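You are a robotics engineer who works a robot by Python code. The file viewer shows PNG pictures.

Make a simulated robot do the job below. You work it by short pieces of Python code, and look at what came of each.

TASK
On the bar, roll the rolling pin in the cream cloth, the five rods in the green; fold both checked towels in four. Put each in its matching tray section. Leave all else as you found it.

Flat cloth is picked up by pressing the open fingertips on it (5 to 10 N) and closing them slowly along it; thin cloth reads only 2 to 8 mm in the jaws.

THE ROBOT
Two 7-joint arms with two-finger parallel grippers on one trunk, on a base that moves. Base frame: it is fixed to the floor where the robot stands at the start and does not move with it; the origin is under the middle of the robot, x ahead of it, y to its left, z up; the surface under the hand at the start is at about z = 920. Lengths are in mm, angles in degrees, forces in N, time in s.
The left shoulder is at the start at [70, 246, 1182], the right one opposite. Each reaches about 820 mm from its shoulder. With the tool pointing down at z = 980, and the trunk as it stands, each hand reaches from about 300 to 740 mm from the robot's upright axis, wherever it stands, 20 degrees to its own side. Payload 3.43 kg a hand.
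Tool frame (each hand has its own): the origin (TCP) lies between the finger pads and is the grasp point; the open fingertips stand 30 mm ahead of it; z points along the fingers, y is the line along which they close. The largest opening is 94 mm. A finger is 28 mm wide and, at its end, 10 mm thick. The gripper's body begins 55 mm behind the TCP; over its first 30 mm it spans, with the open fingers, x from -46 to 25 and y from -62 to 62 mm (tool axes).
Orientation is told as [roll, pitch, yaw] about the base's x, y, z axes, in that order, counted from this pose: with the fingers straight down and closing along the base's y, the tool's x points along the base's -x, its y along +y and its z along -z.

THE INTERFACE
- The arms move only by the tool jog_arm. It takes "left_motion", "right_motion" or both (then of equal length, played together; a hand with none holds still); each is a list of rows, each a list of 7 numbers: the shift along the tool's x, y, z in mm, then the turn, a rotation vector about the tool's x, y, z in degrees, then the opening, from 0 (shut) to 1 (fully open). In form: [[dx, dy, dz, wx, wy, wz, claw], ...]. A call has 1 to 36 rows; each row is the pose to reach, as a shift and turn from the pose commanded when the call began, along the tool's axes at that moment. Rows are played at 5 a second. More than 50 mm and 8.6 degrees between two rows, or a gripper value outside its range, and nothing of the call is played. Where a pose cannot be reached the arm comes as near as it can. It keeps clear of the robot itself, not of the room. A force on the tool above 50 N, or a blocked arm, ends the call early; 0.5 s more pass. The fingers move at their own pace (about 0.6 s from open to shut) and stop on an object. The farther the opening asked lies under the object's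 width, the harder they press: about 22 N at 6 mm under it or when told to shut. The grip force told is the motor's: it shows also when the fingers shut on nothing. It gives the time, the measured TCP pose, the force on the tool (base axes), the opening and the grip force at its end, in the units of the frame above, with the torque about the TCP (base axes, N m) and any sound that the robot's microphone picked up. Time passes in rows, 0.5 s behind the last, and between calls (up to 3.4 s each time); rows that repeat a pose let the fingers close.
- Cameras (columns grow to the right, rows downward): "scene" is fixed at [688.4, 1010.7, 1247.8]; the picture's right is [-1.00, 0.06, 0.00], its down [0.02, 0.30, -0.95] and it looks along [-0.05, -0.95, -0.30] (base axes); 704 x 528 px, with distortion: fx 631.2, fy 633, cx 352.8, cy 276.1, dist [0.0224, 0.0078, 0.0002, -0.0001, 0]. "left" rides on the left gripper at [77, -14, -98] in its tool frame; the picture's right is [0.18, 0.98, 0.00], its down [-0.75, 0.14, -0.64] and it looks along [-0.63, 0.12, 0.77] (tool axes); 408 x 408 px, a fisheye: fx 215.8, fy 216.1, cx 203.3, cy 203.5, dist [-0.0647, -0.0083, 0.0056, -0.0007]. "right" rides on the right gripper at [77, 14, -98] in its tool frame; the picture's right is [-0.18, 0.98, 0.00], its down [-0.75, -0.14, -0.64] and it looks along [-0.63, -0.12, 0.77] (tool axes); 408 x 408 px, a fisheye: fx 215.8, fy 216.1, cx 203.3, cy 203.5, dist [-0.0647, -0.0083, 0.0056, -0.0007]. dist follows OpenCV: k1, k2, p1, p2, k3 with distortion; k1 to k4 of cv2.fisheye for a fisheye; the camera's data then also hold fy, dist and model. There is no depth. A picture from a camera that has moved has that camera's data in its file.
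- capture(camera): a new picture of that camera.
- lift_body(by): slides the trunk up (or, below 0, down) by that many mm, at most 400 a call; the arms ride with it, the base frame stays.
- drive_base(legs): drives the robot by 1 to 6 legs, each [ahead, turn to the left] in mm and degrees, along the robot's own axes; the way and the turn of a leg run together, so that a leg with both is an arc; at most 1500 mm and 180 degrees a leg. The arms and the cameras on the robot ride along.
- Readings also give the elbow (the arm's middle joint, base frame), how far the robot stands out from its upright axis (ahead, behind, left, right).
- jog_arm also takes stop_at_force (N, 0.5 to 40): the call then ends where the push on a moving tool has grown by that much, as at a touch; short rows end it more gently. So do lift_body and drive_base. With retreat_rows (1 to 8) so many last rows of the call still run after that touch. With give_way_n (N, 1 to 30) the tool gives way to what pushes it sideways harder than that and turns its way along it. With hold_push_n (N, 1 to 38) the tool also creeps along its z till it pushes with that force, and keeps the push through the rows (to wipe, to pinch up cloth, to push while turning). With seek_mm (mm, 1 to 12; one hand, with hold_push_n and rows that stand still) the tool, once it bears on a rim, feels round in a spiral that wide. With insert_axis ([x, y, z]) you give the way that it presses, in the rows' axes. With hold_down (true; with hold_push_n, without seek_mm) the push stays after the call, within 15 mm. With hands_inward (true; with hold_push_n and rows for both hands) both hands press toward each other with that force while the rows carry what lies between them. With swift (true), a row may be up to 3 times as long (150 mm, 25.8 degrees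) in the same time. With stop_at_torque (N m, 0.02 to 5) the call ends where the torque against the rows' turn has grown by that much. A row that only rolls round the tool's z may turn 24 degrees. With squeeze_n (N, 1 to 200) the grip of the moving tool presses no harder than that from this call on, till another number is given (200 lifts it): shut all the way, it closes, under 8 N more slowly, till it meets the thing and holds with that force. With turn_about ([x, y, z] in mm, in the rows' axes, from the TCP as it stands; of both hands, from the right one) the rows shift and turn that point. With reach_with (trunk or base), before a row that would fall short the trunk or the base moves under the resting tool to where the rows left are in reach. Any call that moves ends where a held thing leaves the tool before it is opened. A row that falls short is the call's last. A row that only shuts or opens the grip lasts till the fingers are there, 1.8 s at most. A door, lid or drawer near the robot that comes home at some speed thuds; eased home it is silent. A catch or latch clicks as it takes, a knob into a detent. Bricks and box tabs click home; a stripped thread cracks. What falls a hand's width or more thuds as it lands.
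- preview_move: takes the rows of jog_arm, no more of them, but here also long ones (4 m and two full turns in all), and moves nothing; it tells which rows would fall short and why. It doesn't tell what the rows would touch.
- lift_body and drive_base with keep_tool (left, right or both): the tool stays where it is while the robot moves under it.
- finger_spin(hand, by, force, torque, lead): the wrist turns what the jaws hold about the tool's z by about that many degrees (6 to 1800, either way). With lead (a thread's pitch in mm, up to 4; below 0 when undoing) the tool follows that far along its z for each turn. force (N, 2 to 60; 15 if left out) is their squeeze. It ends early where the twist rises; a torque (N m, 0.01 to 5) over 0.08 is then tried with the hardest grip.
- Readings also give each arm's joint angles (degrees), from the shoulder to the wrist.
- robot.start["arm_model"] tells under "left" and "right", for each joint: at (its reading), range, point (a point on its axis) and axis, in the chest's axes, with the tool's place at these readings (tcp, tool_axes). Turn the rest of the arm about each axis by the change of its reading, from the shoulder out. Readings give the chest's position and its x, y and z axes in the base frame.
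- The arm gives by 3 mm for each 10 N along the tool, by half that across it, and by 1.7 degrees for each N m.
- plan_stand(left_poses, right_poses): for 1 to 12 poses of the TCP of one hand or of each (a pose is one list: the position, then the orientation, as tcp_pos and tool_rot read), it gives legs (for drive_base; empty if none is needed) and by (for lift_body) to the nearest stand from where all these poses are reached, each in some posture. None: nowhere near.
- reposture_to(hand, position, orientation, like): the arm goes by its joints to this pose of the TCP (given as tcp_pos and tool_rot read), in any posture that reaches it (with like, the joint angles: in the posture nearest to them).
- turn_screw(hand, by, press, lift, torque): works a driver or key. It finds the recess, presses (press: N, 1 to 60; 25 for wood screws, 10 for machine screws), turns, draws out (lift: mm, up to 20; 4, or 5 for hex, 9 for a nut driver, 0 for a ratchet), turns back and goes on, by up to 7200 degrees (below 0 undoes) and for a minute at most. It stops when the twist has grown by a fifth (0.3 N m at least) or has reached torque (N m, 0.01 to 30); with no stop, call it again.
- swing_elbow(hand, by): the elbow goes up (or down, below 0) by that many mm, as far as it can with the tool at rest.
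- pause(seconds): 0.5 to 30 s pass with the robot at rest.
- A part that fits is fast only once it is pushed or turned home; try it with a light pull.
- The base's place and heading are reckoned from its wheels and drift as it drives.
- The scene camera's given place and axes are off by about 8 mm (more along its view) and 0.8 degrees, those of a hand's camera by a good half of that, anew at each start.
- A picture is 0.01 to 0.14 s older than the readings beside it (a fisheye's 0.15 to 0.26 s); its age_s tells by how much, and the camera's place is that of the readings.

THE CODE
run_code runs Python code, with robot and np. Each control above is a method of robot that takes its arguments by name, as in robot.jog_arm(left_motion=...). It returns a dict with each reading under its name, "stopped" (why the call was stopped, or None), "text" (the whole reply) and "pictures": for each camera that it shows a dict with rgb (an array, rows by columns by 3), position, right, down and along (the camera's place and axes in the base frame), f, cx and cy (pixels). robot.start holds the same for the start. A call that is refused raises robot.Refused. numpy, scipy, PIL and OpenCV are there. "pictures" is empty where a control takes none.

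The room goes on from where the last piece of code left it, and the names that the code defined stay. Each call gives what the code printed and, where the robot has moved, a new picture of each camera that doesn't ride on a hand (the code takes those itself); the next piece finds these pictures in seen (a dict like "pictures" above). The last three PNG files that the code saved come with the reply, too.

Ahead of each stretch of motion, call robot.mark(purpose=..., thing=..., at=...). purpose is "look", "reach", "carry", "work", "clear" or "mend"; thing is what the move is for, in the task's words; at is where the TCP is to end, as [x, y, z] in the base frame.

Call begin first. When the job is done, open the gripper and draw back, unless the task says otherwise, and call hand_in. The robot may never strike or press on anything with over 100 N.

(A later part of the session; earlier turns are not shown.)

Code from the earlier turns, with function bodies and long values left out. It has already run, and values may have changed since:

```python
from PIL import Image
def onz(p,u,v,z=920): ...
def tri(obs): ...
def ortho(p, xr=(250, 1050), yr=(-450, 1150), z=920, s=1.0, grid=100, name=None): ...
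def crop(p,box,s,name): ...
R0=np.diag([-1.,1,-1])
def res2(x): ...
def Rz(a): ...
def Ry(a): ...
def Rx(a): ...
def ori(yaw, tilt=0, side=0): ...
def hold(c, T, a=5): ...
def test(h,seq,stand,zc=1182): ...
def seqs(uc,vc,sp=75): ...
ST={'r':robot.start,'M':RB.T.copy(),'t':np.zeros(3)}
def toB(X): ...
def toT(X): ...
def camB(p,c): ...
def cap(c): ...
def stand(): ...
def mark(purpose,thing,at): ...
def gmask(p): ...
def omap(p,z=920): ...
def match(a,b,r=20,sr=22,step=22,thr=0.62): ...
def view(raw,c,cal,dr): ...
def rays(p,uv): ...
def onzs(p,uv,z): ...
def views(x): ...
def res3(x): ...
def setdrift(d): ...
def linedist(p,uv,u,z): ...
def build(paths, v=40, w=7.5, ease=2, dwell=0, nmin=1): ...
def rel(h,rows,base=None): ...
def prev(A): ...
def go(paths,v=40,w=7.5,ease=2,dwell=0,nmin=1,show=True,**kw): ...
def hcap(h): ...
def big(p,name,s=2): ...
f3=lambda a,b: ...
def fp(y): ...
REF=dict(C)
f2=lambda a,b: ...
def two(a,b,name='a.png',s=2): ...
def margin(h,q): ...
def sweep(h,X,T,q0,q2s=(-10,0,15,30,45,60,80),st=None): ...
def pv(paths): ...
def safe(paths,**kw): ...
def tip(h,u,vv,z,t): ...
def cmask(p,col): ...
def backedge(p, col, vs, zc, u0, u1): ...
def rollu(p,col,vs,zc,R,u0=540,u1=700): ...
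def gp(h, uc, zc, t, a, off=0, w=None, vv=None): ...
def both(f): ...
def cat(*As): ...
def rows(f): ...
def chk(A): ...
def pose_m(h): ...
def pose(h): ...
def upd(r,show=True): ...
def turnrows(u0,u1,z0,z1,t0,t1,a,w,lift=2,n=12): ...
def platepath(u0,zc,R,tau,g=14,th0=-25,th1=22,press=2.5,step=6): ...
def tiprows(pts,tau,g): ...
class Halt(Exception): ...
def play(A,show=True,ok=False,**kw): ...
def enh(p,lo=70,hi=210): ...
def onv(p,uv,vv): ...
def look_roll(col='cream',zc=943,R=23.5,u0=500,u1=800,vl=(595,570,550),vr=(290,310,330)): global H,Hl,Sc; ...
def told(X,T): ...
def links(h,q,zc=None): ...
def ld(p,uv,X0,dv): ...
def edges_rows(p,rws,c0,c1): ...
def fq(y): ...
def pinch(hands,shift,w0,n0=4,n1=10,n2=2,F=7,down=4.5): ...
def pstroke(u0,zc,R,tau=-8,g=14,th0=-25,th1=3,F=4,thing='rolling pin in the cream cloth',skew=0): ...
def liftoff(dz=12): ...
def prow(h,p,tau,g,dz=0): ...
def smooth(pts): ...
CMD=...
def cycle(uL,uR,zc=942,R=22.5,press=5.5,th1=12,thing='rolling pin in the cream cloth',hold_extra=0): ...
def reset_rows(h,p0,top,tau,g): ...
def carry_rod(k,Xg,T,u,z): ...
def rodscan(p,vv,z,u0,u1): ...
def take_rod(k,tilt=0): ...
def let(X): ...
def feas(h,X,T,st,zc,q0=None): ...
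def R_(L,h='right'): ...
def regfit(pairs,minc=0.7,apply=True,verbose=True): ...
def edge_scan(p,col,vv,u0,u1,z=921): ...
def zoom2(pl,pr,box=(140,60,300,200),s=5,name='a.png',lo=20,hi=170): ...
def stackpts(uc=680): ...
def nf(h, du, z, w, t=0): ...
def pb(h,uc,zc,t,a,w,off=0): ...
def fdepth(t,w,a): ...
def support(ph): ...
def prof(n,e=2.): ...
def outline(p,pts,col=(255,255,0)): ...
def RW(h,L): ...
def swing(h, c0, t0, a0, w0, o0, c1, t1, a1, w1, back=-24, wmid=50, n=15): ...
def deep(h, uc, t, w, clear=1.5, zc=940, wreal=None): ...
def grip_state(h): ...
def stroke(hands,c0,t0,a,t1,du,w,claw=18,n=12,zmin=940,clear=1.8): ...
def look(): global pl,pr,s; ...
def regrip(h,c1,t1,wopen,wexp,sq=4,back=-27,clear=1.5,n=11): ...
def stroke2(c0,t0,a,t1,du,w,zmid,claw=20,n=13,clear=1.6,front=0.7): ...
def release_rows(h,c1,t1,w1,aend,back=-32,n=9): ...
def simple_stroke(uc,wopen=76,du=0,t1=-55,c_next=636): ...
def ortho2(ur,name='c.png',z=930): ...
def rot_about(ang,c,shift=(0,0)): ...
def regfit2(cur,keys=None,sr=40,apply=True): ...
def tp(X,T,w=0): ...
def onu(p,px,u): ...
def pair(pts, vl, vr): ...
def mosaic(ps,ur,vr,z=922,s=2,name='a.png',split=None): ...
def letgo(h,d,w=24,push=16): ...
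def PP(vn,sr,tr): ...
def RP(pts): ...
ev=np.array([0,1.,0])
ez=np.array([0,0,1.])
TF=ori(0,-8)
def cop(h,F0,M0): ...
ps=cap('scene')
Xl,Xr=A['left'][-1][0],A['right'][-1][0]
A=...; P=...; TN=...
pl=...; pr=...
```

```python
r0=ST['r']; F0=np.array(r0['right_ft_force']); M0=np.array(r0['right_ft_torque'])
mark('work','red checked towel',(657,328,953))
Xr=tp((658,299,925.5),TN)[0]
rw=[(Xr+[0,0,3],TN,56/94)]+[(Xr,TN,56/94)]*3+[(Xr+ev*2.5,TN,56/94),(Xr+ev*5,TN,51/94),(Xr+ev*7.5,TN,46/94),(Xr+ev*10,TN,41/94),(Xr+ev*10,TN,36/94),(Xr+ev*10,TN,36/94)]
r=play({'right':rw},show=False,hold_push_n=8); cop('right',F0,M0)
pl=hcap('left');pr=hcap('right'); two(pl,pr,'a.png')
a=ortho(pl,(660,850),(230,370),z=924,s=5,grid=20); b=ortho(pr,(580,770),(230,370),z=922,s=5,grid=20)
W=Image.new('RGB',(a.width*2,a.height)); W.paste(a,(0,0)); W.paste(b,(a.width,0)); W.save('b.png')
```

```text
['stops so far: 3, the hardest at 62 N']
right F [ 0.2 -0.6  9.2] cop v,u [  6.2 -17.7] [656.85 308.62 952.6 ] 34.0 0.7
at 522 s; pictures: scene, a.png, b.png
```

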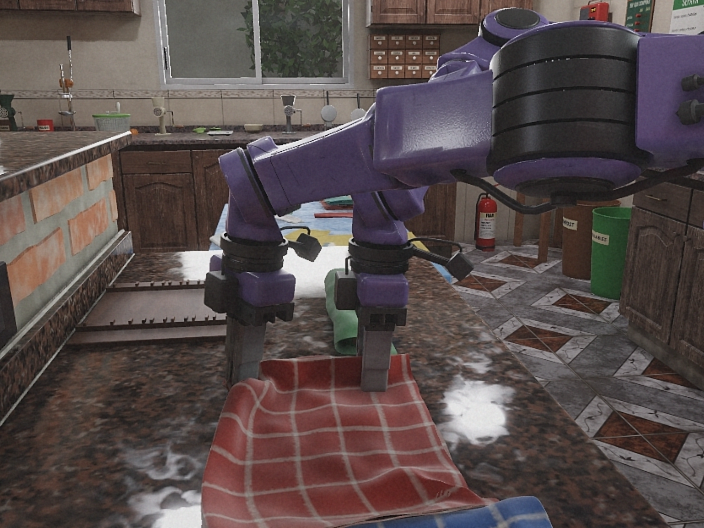

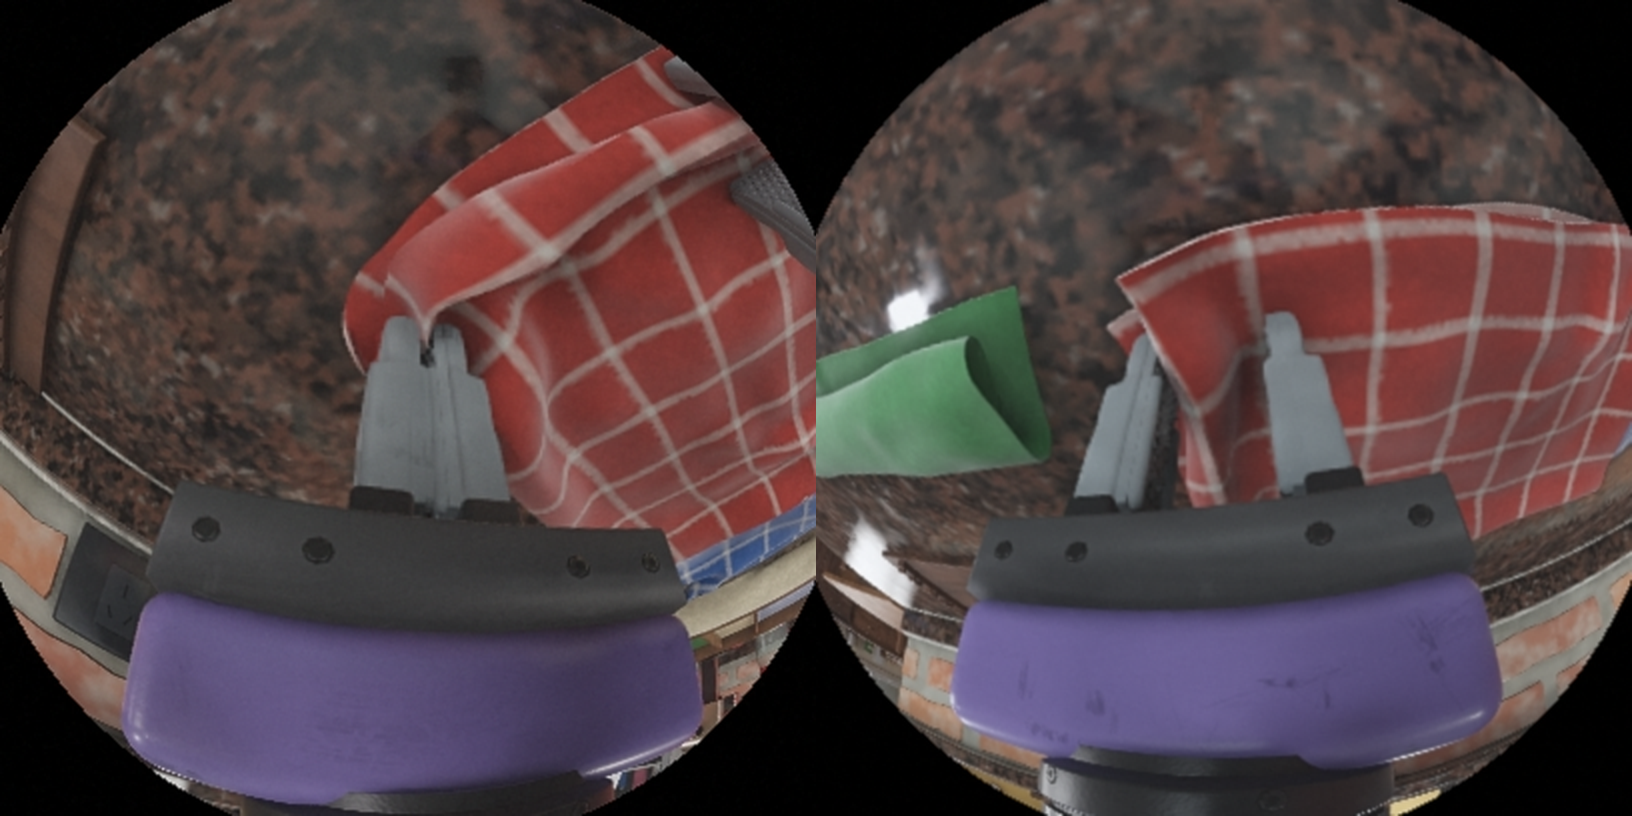

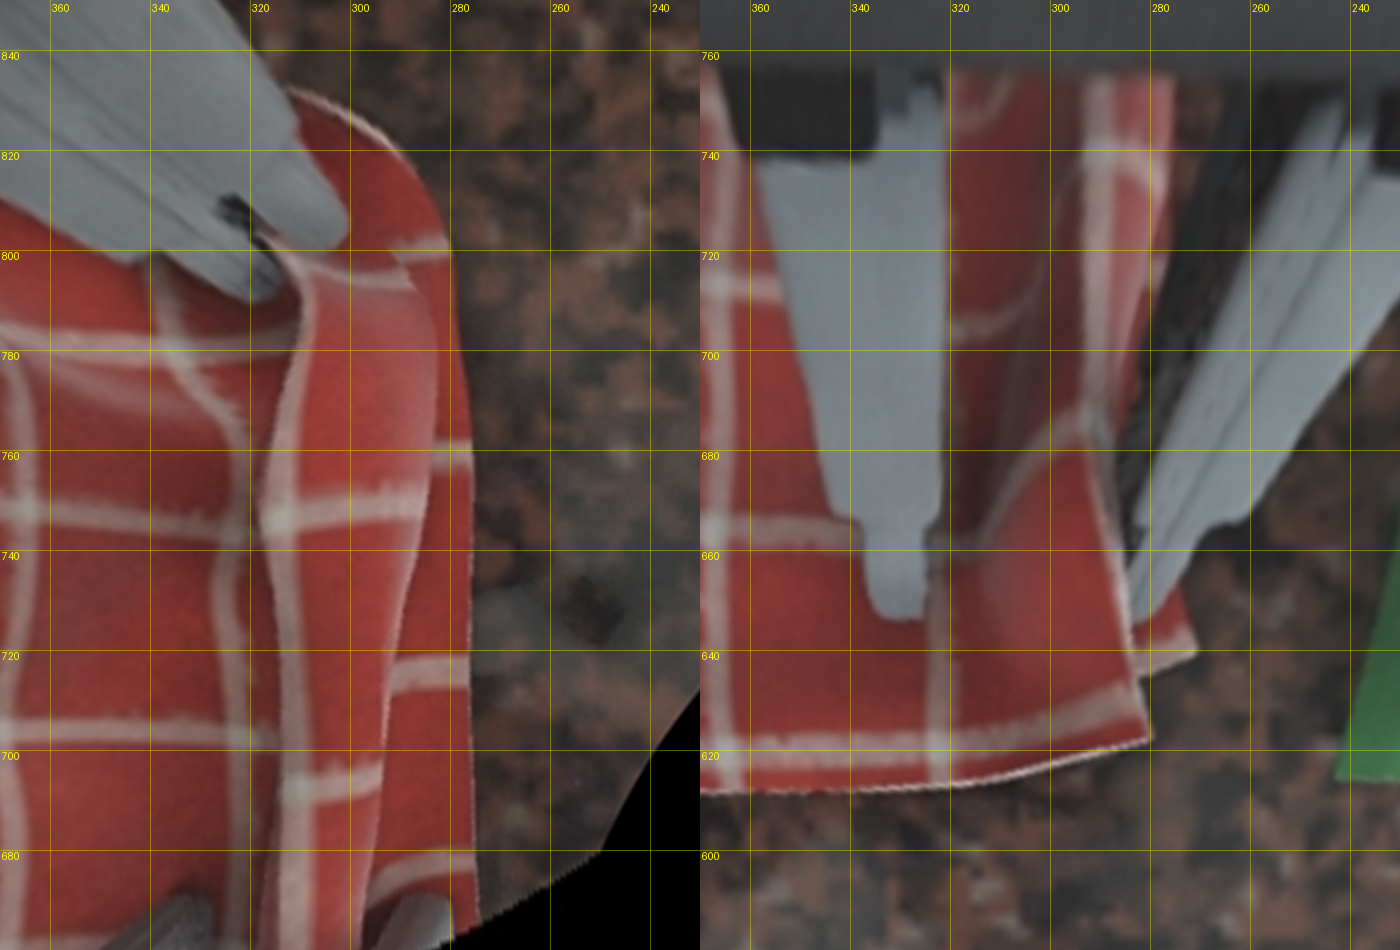

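```python
CMD['right']=None
X,T=pose('right'); n=7; w0=34; rw=[]
for k in range(1,n+2):
    f=min(k,n)/n
    rw.append((X+ev*w0/2*f,Rx(0.6*f)@T,w0/94*(1-(k-1)/n)))
r=play({'right':rw+[rw[-1]]*2},show=False,hold_push_n=8); cop('right',F0,M0)
CMD['right']=None
TN=ori(0,-12); TF=ori(8,-8)
P={'left':[tp((804,312,985),TF,0)],'right':[tp((645,322,975),TN,0)]}
r=safe(P,v=18,ease=1,show=False); print(r['left_grip_width'],r['right_grip_width'])
pl=hcap('left');pr=hcap('right'); two(pl,pr,'a.png')
```

```text
['stops so far: 3, the hardest at 62 N']
right F [ 0.2 -1.4  9. ] cop v,u [  6.5 -12.9] [656.68 325.06 952.8 ] 6.8 1.1
   ['stops so far: 3, the hardest at 62 N']
2.8 6.6
at 530 s; pictures: scene, a.png
```

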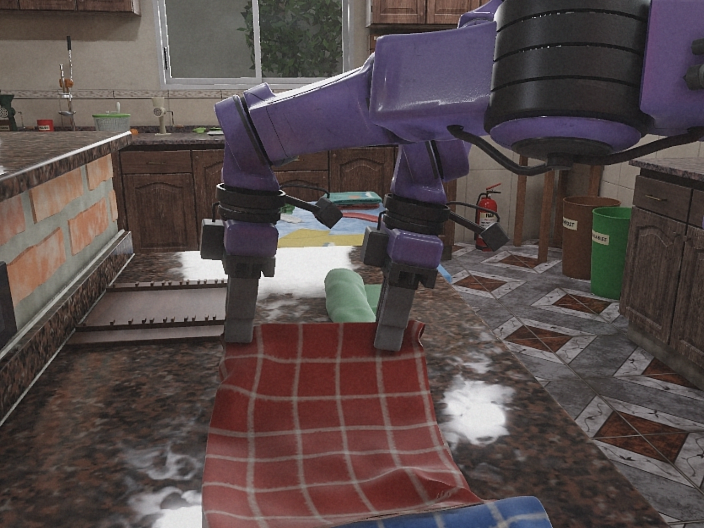

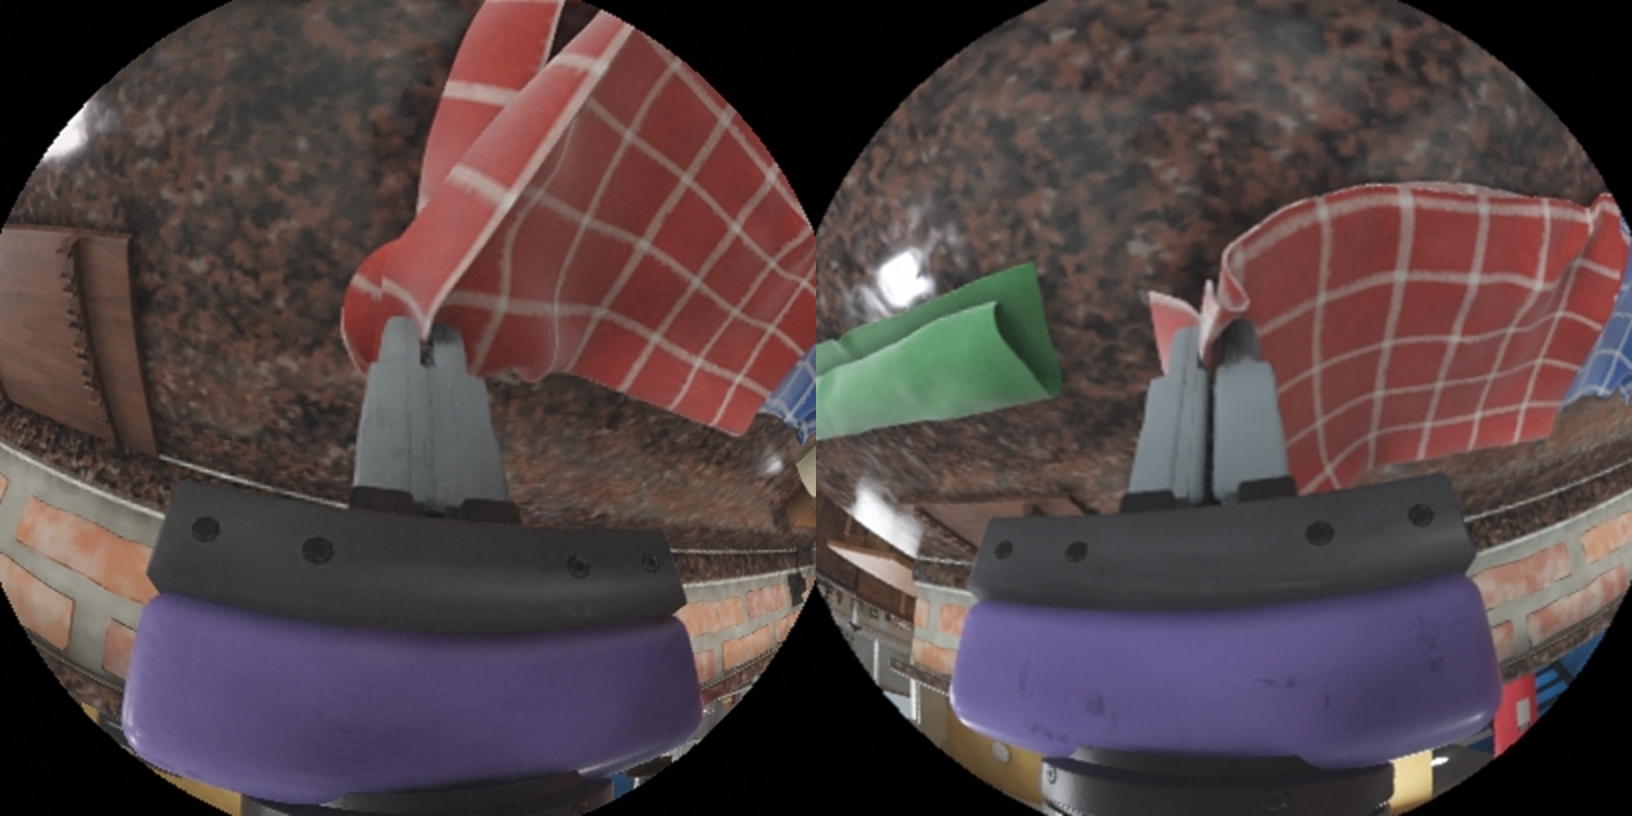

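```python
for tl,tr in((-18,-20),(-22,-24),(-26,-28)):
    P={'left':[tp((785,330,1110),ori(8,tl*0.7),0),tp((765,335,1205),ori(8,tl),0),tp((757,320,1222),ori(8,tl),0)],
       'right':[tp((628,332,1092),ori(0,tr*0.8),0),tp((609,335,1185),ori(0,tr),0),tp((601,320,1202),ori(0,tr),0)]}
    A=build(P,v=[30,24,10],ease=2); t=prev(A); print(tl,tr,len(A['left']),t[:200])
    if t.strip()=='every row is in reach': break
if chk(A):
    mark('work','red checked towel',P['left'][-1][0])
    r=play(A,show=False); print(r['left_grip_width'],r['right_grip_width'])
    pl=hcap('left');pr=hcap('right'); two(pl,pr,'a.png')
```

```text
-18 -20 13 every row is in reach
   ['stops so far: 3, the hardest at 62 N']
2.8 6.6
at 533 s; pictures: scene, a.png
```

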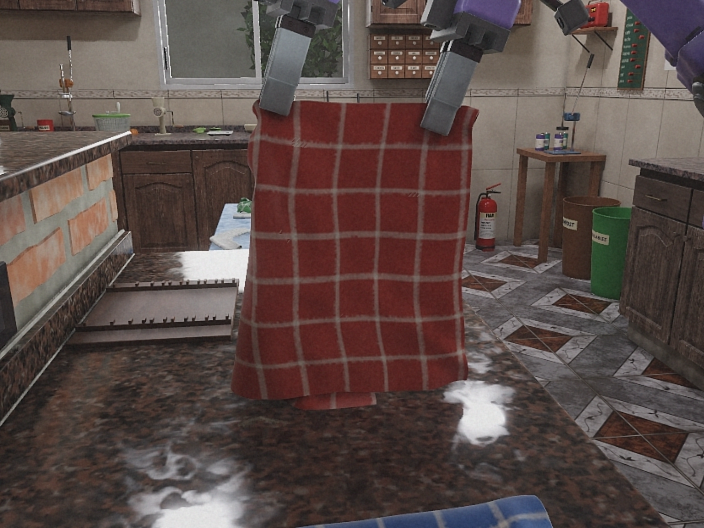

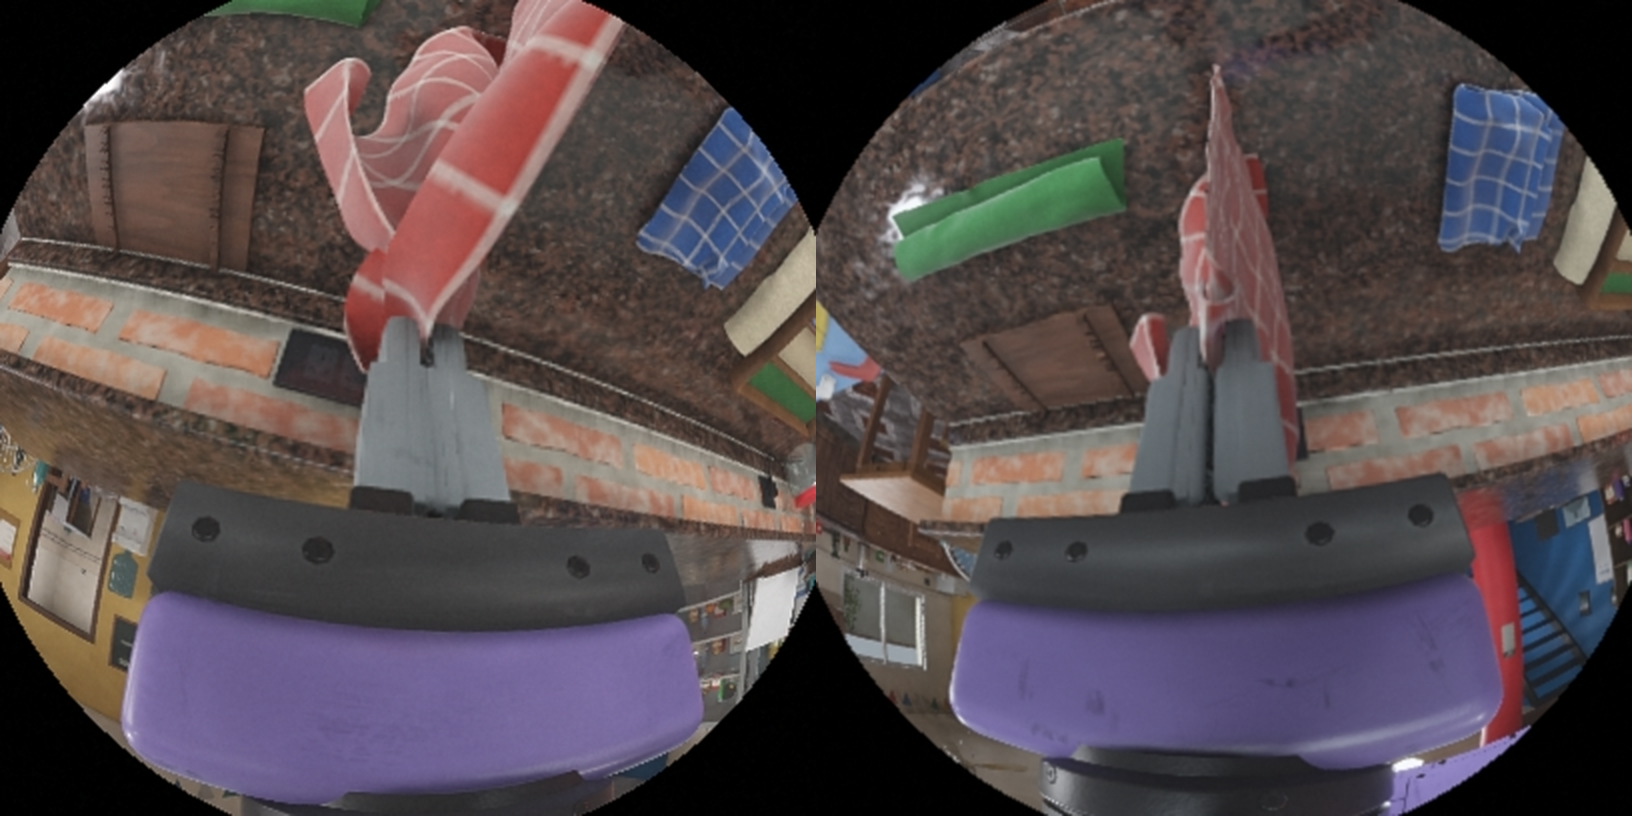

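```python
pl=hcap('left');pr=hcap('right');ps=cap('scene')
crop(pl,(140,0,320,200),5,'a.png');crop(pr,(140,20,260,250),5,'b.png'); crop(ps,(210,80,500,430),3,'c.png')
print(pl['position'],pr['position'],ST['r']['right_grip_width'])
```

```text
[ 645.86  292.27 1318.9 ] [ 478.69  335.01 1296.69] 6.6
at 536 s; pictures: a.png, b.png, c.png
```

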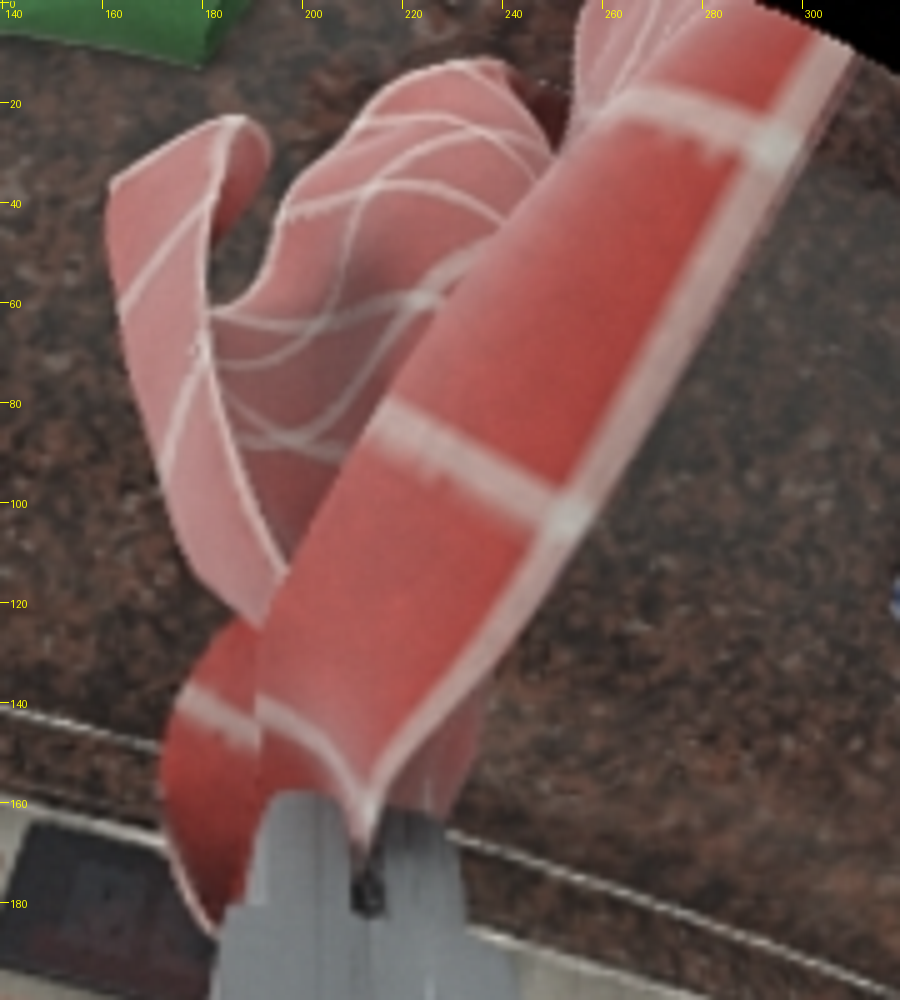

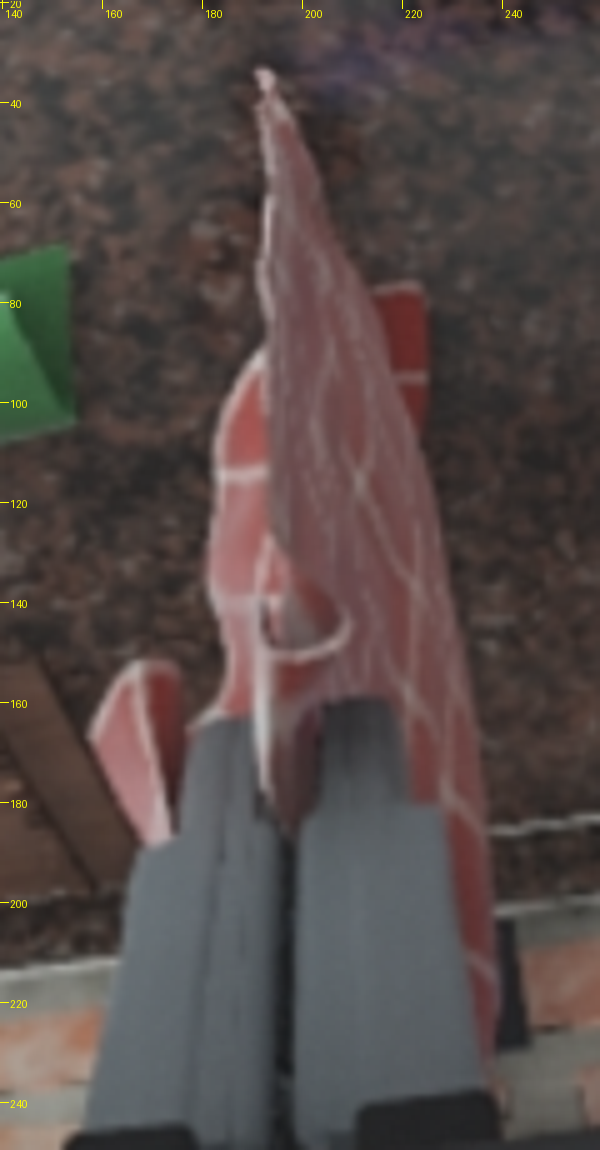

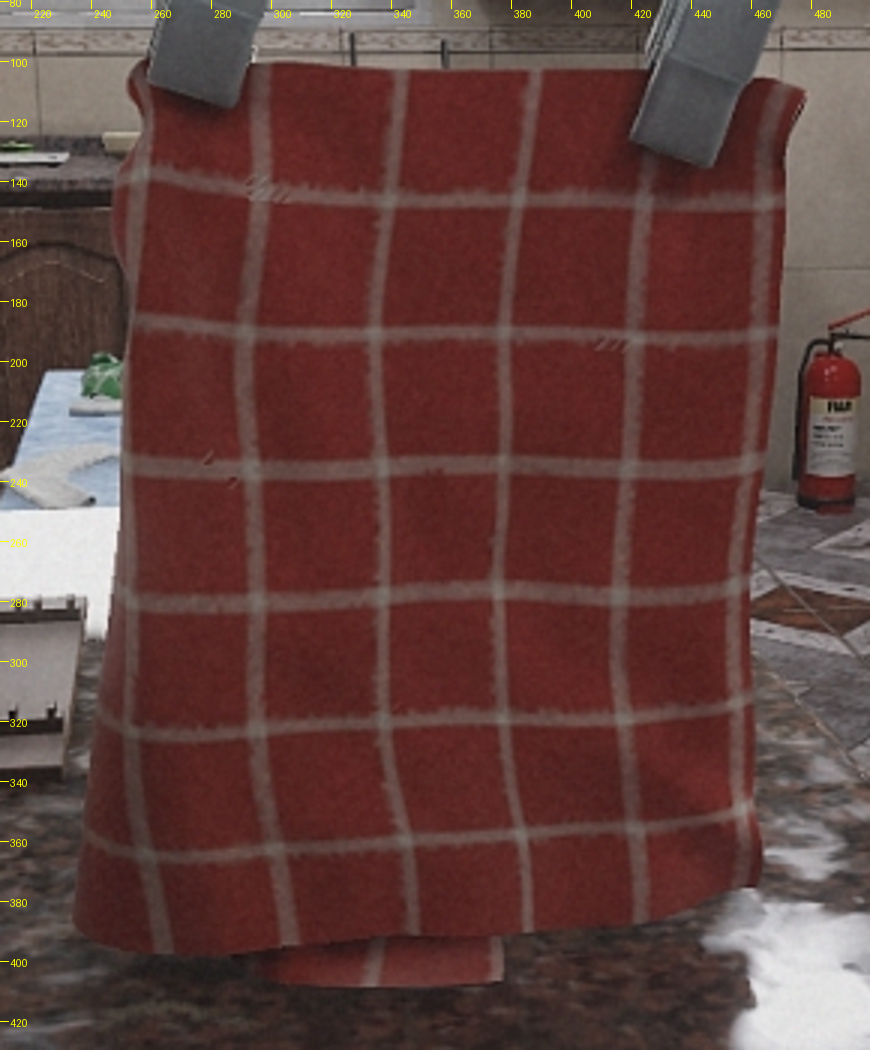

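```python
for nm,a,b in [('C',(162,36),(157.5,166)),('stripe1 on short edge',(185,23),(167,152)),('curl',(194,30),(176,156)),('side s1',(163.5,60),(163,178))]:
    print(nm,tri([(pl,*a),(pr,*b)]))
print('D',tri([(pr,224,76.5),(ps,377,407)]))
print('F2',tri([(pr,238,215),(ps,234,388)]))
print("D'",tri([(pr,192,33),(ps,463,374)]))
for px in [(163.5,60),(172,95),(180,113),(191,123),(175,140),(171,160)]:
    print(px,[np.round(onz(pl,*px,z)) for z in (1020,1060,1100,1140,1180,1210)])
```

```text
C (array([ 705.15,  241.91, 1088.58]), [array([-0.4, -0.2]), array([ 0.3, -0. ])])
stripe1 on short edge (array([ 684.09,  261.64, 1084.58]), [array([0.6, 0.2]), array([-0.5,  0. ])])
curl (array([ 689.09,  273.74, 1090.78]), [array([0.5, 0.2]), array([-0.4,  0. ])])
side s1 (array([ 733.02,  247.1 , 1091.62]), [array([-4.2, -2.2]), array([ 3.6, -0. ])])
D (array([661.78, 366.92, 920.85]), [array([ 0.1, -0.2]), array([-0.5, -0.3])])
F2 (array([ 837.81,  382.66, 1039.11]), [array([  9.3, -36.7]), array([-37.7, -73.4])])
D' (array([555.91, 325.9 , 932.29]), [array([ 0.1, -0.2]), array([-0.3, -0.1])])
(163.5, 60) [array([ 763.,  240., 1020.]), array([ 747.,  247., 1060.]), array([ 731.,  254., 1100.]), array([ 716.,  261., 1140.]), array([ 700.,  268., 1180.]), array([ 688.,  273., 1210.])]
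(172, 95) [array([ 821.,  268., 1020.]), array([ 798.,  271., 1060.]), array([ 774.,  274., 1100.]), array([ 751.,  278., 1140.]), array([ 727.,  281., 1180.]), array([ 710.,  283., 1210.])]
(180, 113) [array([ 852.,  289., 1020.]), array([ 824.,  289., 1060.]), array([ 797.,  290., 1100.]), array([ 769.,  290., 1140.]), array([ 742.,  291., 1180.]), array([ 721.,  291., 1210.])]
(191, 123) [array([ 866.,  312., 1020.]), array([ 836.,  310., 1060.]), array([ 807.,  307., 1100.]), array([ 778.,  304., 1140.]), array([ 748.,  302., 1180.]), array([ 726.,  300., 1210.])]
(175, 140) [array([ 914.,  295., 1020.]), array([ 878.,  295., 1060.]), array([ 843.,  294., 1100.]), array([ 807.,  294., 1140.]), array([ 771.,  294., 1180.]), array([ 744.,  293., 1210.])]
(171, 160) [array([ 970.,  299., 1020.]), array([ 927.,  298., 1060.]), array([ 884.,  297., 1100.]), array([ 840.,  297., 1140.]), array([ 797.,  296., 1180.]), array([ 764.,  295., 1210.])]
at 536 s; pictures: none, as the robot has not moved
```

```python
TN=ori(0,-8,62)
P={'right':[tp((630,292,1172),ori(0,-15,28),0),tp((676,268,1128),TN,0)]}
A=build(P,v=16,ease=1); print(len(A['right']))
if chk(A):
    mark('mend','red checked towel',A['right'][-1][0])
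    r=play(A,show=False); print(r['left_grip_width'],r['right_grip_width'],r['right_joint angles'])
    pl=hcap('left');pr=hcap('right'); two(pl,pr,'a.png')
```

```text
11
   ['stops so far: 3, the hardest at 62 N']
2.8 6.4 [90.8, 44.8, 87.2, 83.9, -7.3, -76.3, 23.7]
at 538 s; pictures: scene, a.png
```

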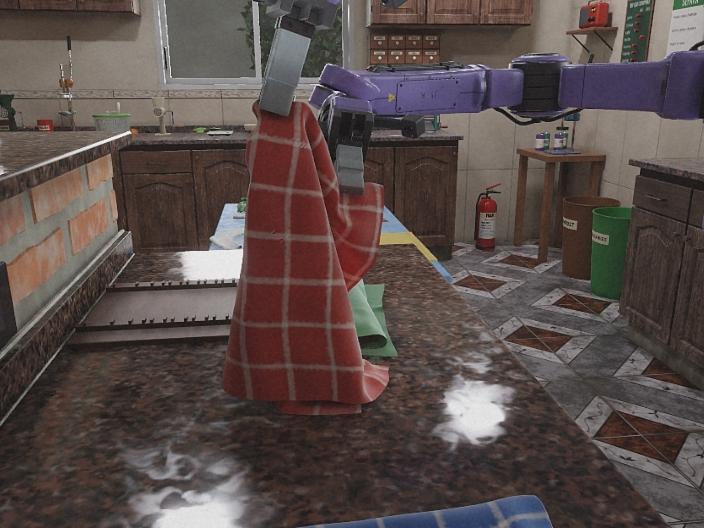

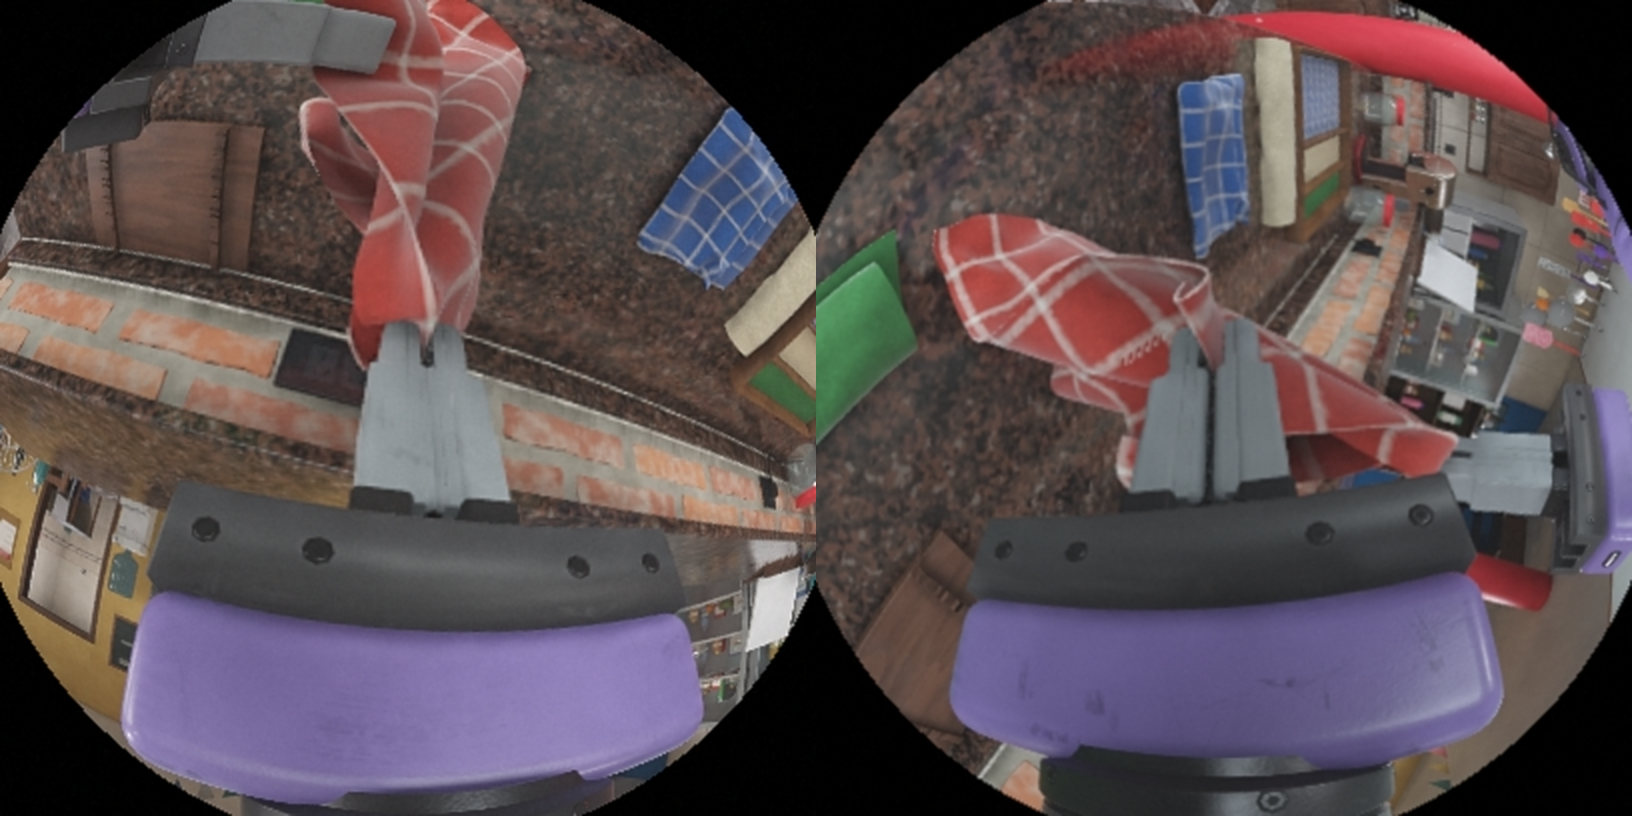

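```python
pl=hcap('left');pr=hcap('right');ps=cap('scene')
crop(pl,(120,0,290,190),6,'a.png');crop(pr,(40,90,330,260),5,'b.png')
print(pl['position'],pr['position'])
```

```text
[ 646.15  291.95 1318.5 ] [ 584.81  158.66 1189.7 ]
at 540 s; pictures: a.png, b.png
```

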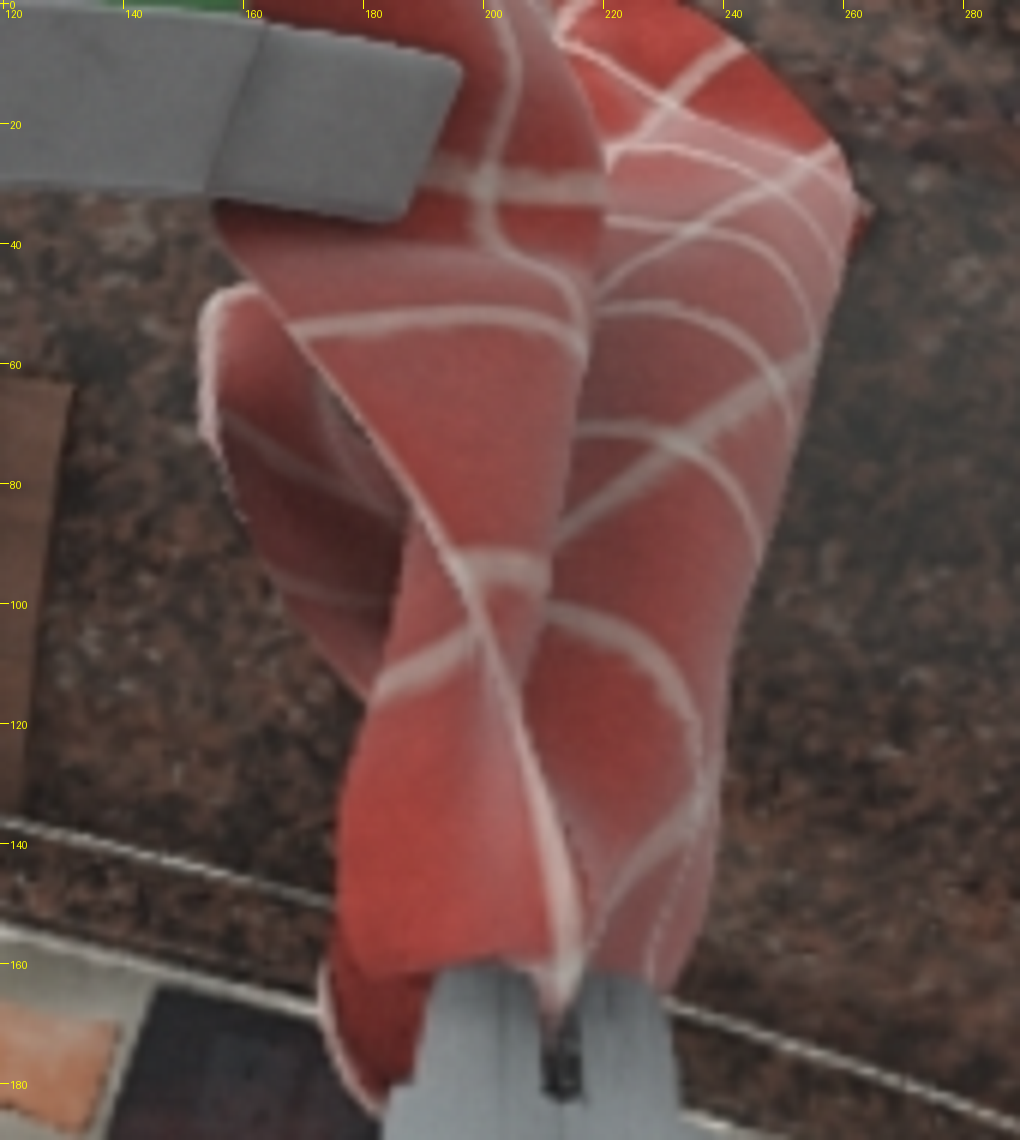

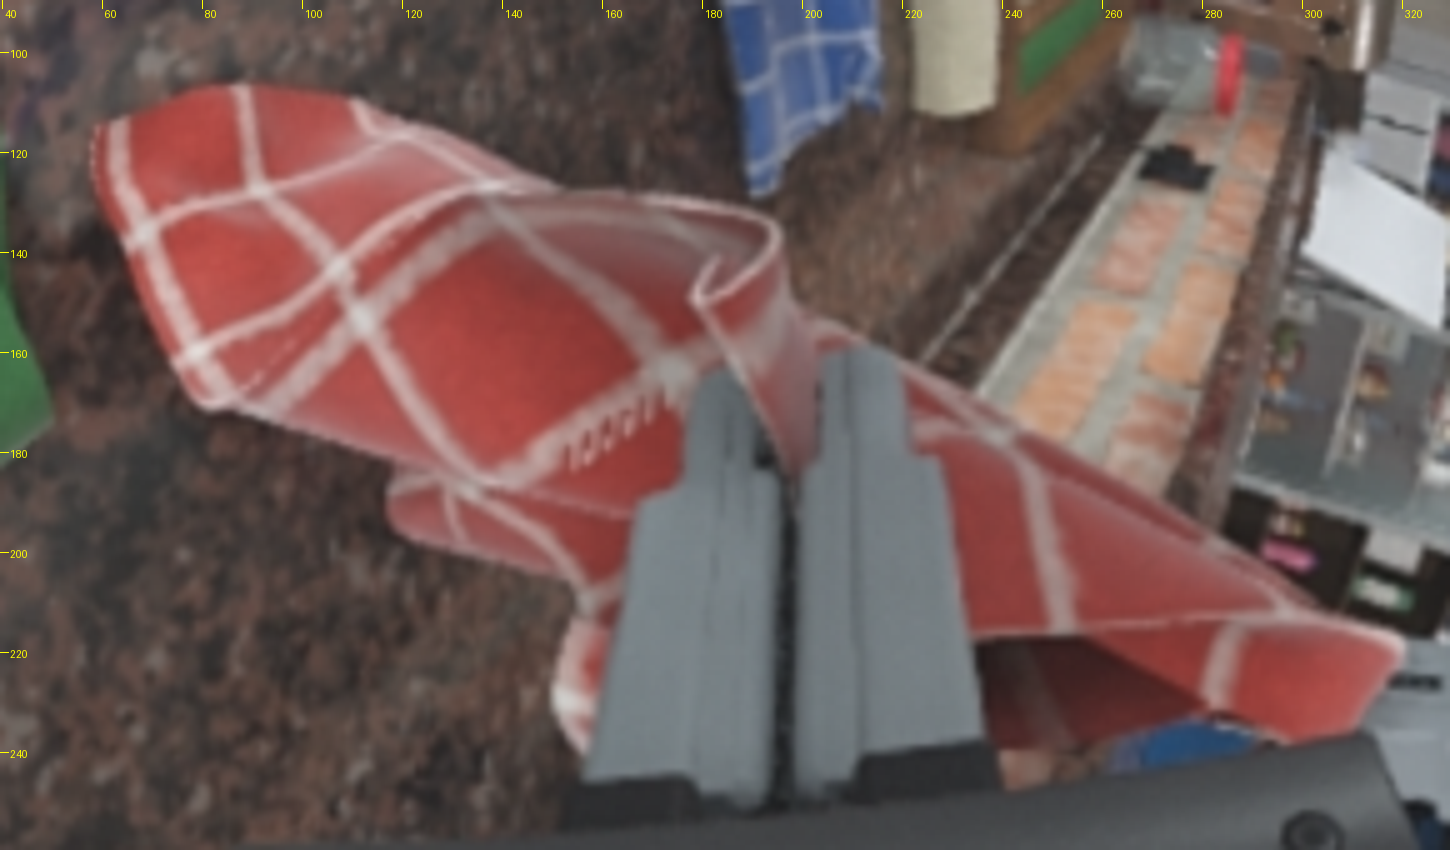

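```python
ortho(REF['R1'] if False else pl,(400,800),(150,700),z=920,s=1,grid=50)
def XP(tl,tr,un=474):
    uf=un+156
    L=[((715,305,1250),ori(8,-16)),((uf,268,1255),ori(10,tl)),((uf,275,1212),ori(10,tl)),((uf,335,1200),ori(10,tl)),((uf,405,1145),ori(10,tl*0.8)),((uf,490,1040),ori(10,-4)),((uf,520,985),ori(10,0))]
    R=[((575,295,1215),ori(0,-16,15)),((un,268,1235),ori(0,tr)),((un,275,1192),ori(0,tr)),((un,335,1180),ori(0,tr)),((un,402,1128),ori(0,tr*0.8)),((un,478,1032),ori(0,-6)),((un,503,982),ori(0,-4))]
    return {'left':[tp(*a,0) for a in L],'right':[tp(*a,0) for a in R]}
for tl,tr in((-12,-14),(-8,-10),(-16,-18),(-4,-6)):
    P=XP(tl,tr); A=build(P,v=[22,20,12,15,22,26,18],ease=2); print(tl,tr,len(A['left']),prev(A)[:250])
for k in('R1','L2','L0'):
    p=REF[k]; ortho(p,(420,540),(150,650),z=920,s=2.5,grid=20,name={'R1':'a.png','L2':'b.png','L0':'c.png'}[k])
```

```text
-12 -14 35 every row is in reach
-8 -10 35 every row is in reach
-16 -18 35 every row is in reach
-4 -6 35 every row is in reach
at 540 s; pictures: scene, a.png, b.png, c.png
```

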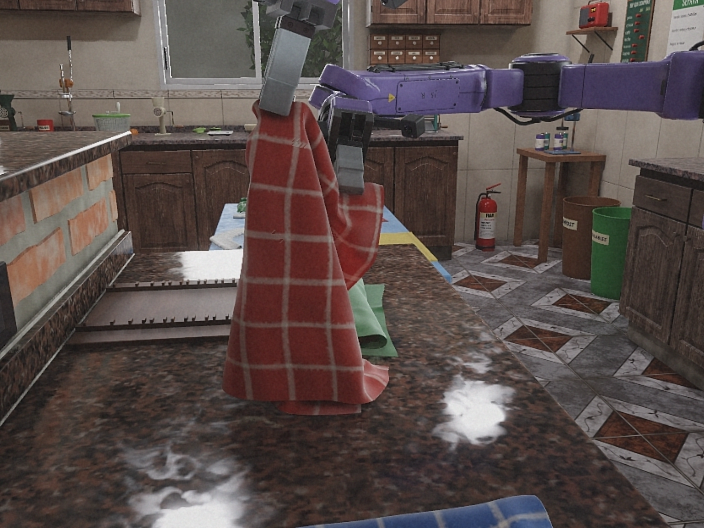

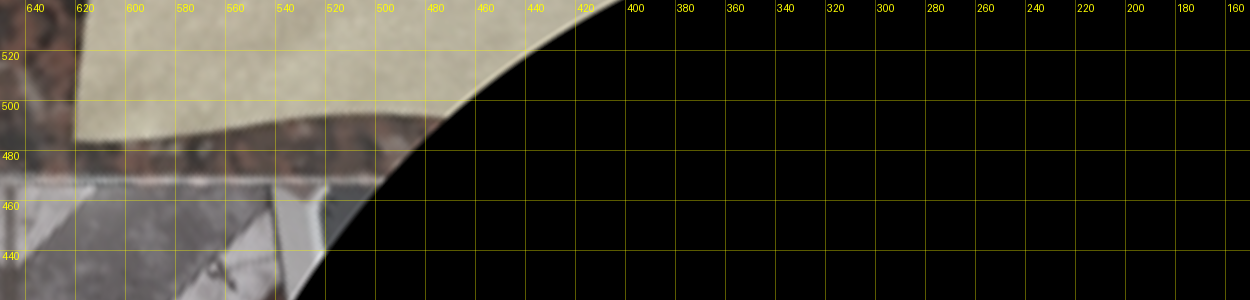

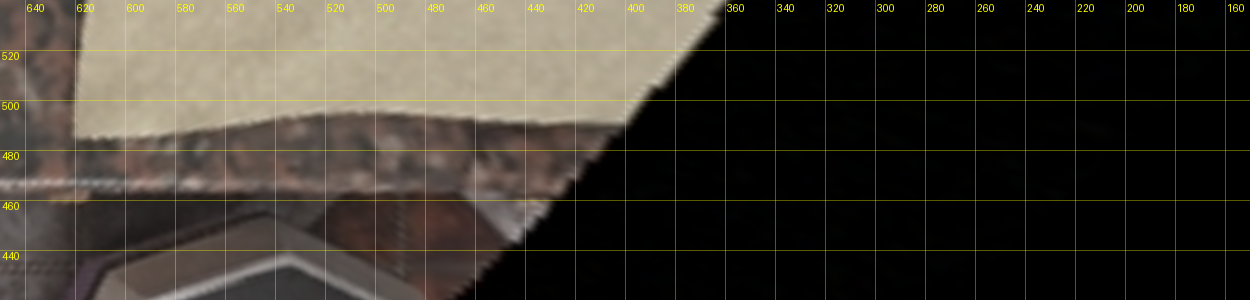

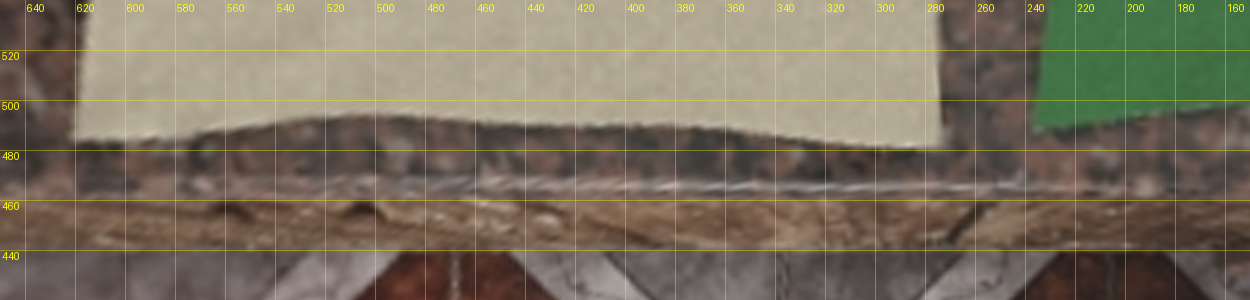

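```python
P=XP(-8,-10,470); P1={h:P[h][:2] for h in P}
A=build(P1,v=[22,18],ease=2); print(len(A['left']))
if chk(A):
    mark('mend','red checked towel',A['left'][-1][0])
    r=play(A,show=False); print(r['left_grip_width'],r['right_grip_width'],r['right_joint angles'])
    pl=hcap('left');pr=hcap('right'); two(pl,pr,'a.png')
```

```text
15
   ['stops so far: 3, the hardest at 62 N']
2.8 5.8 [151.1, 45.3, 71.8, 126.3, -18.0, -101.4, 89.8]
at 543 s; pictures: scene, a.png
```

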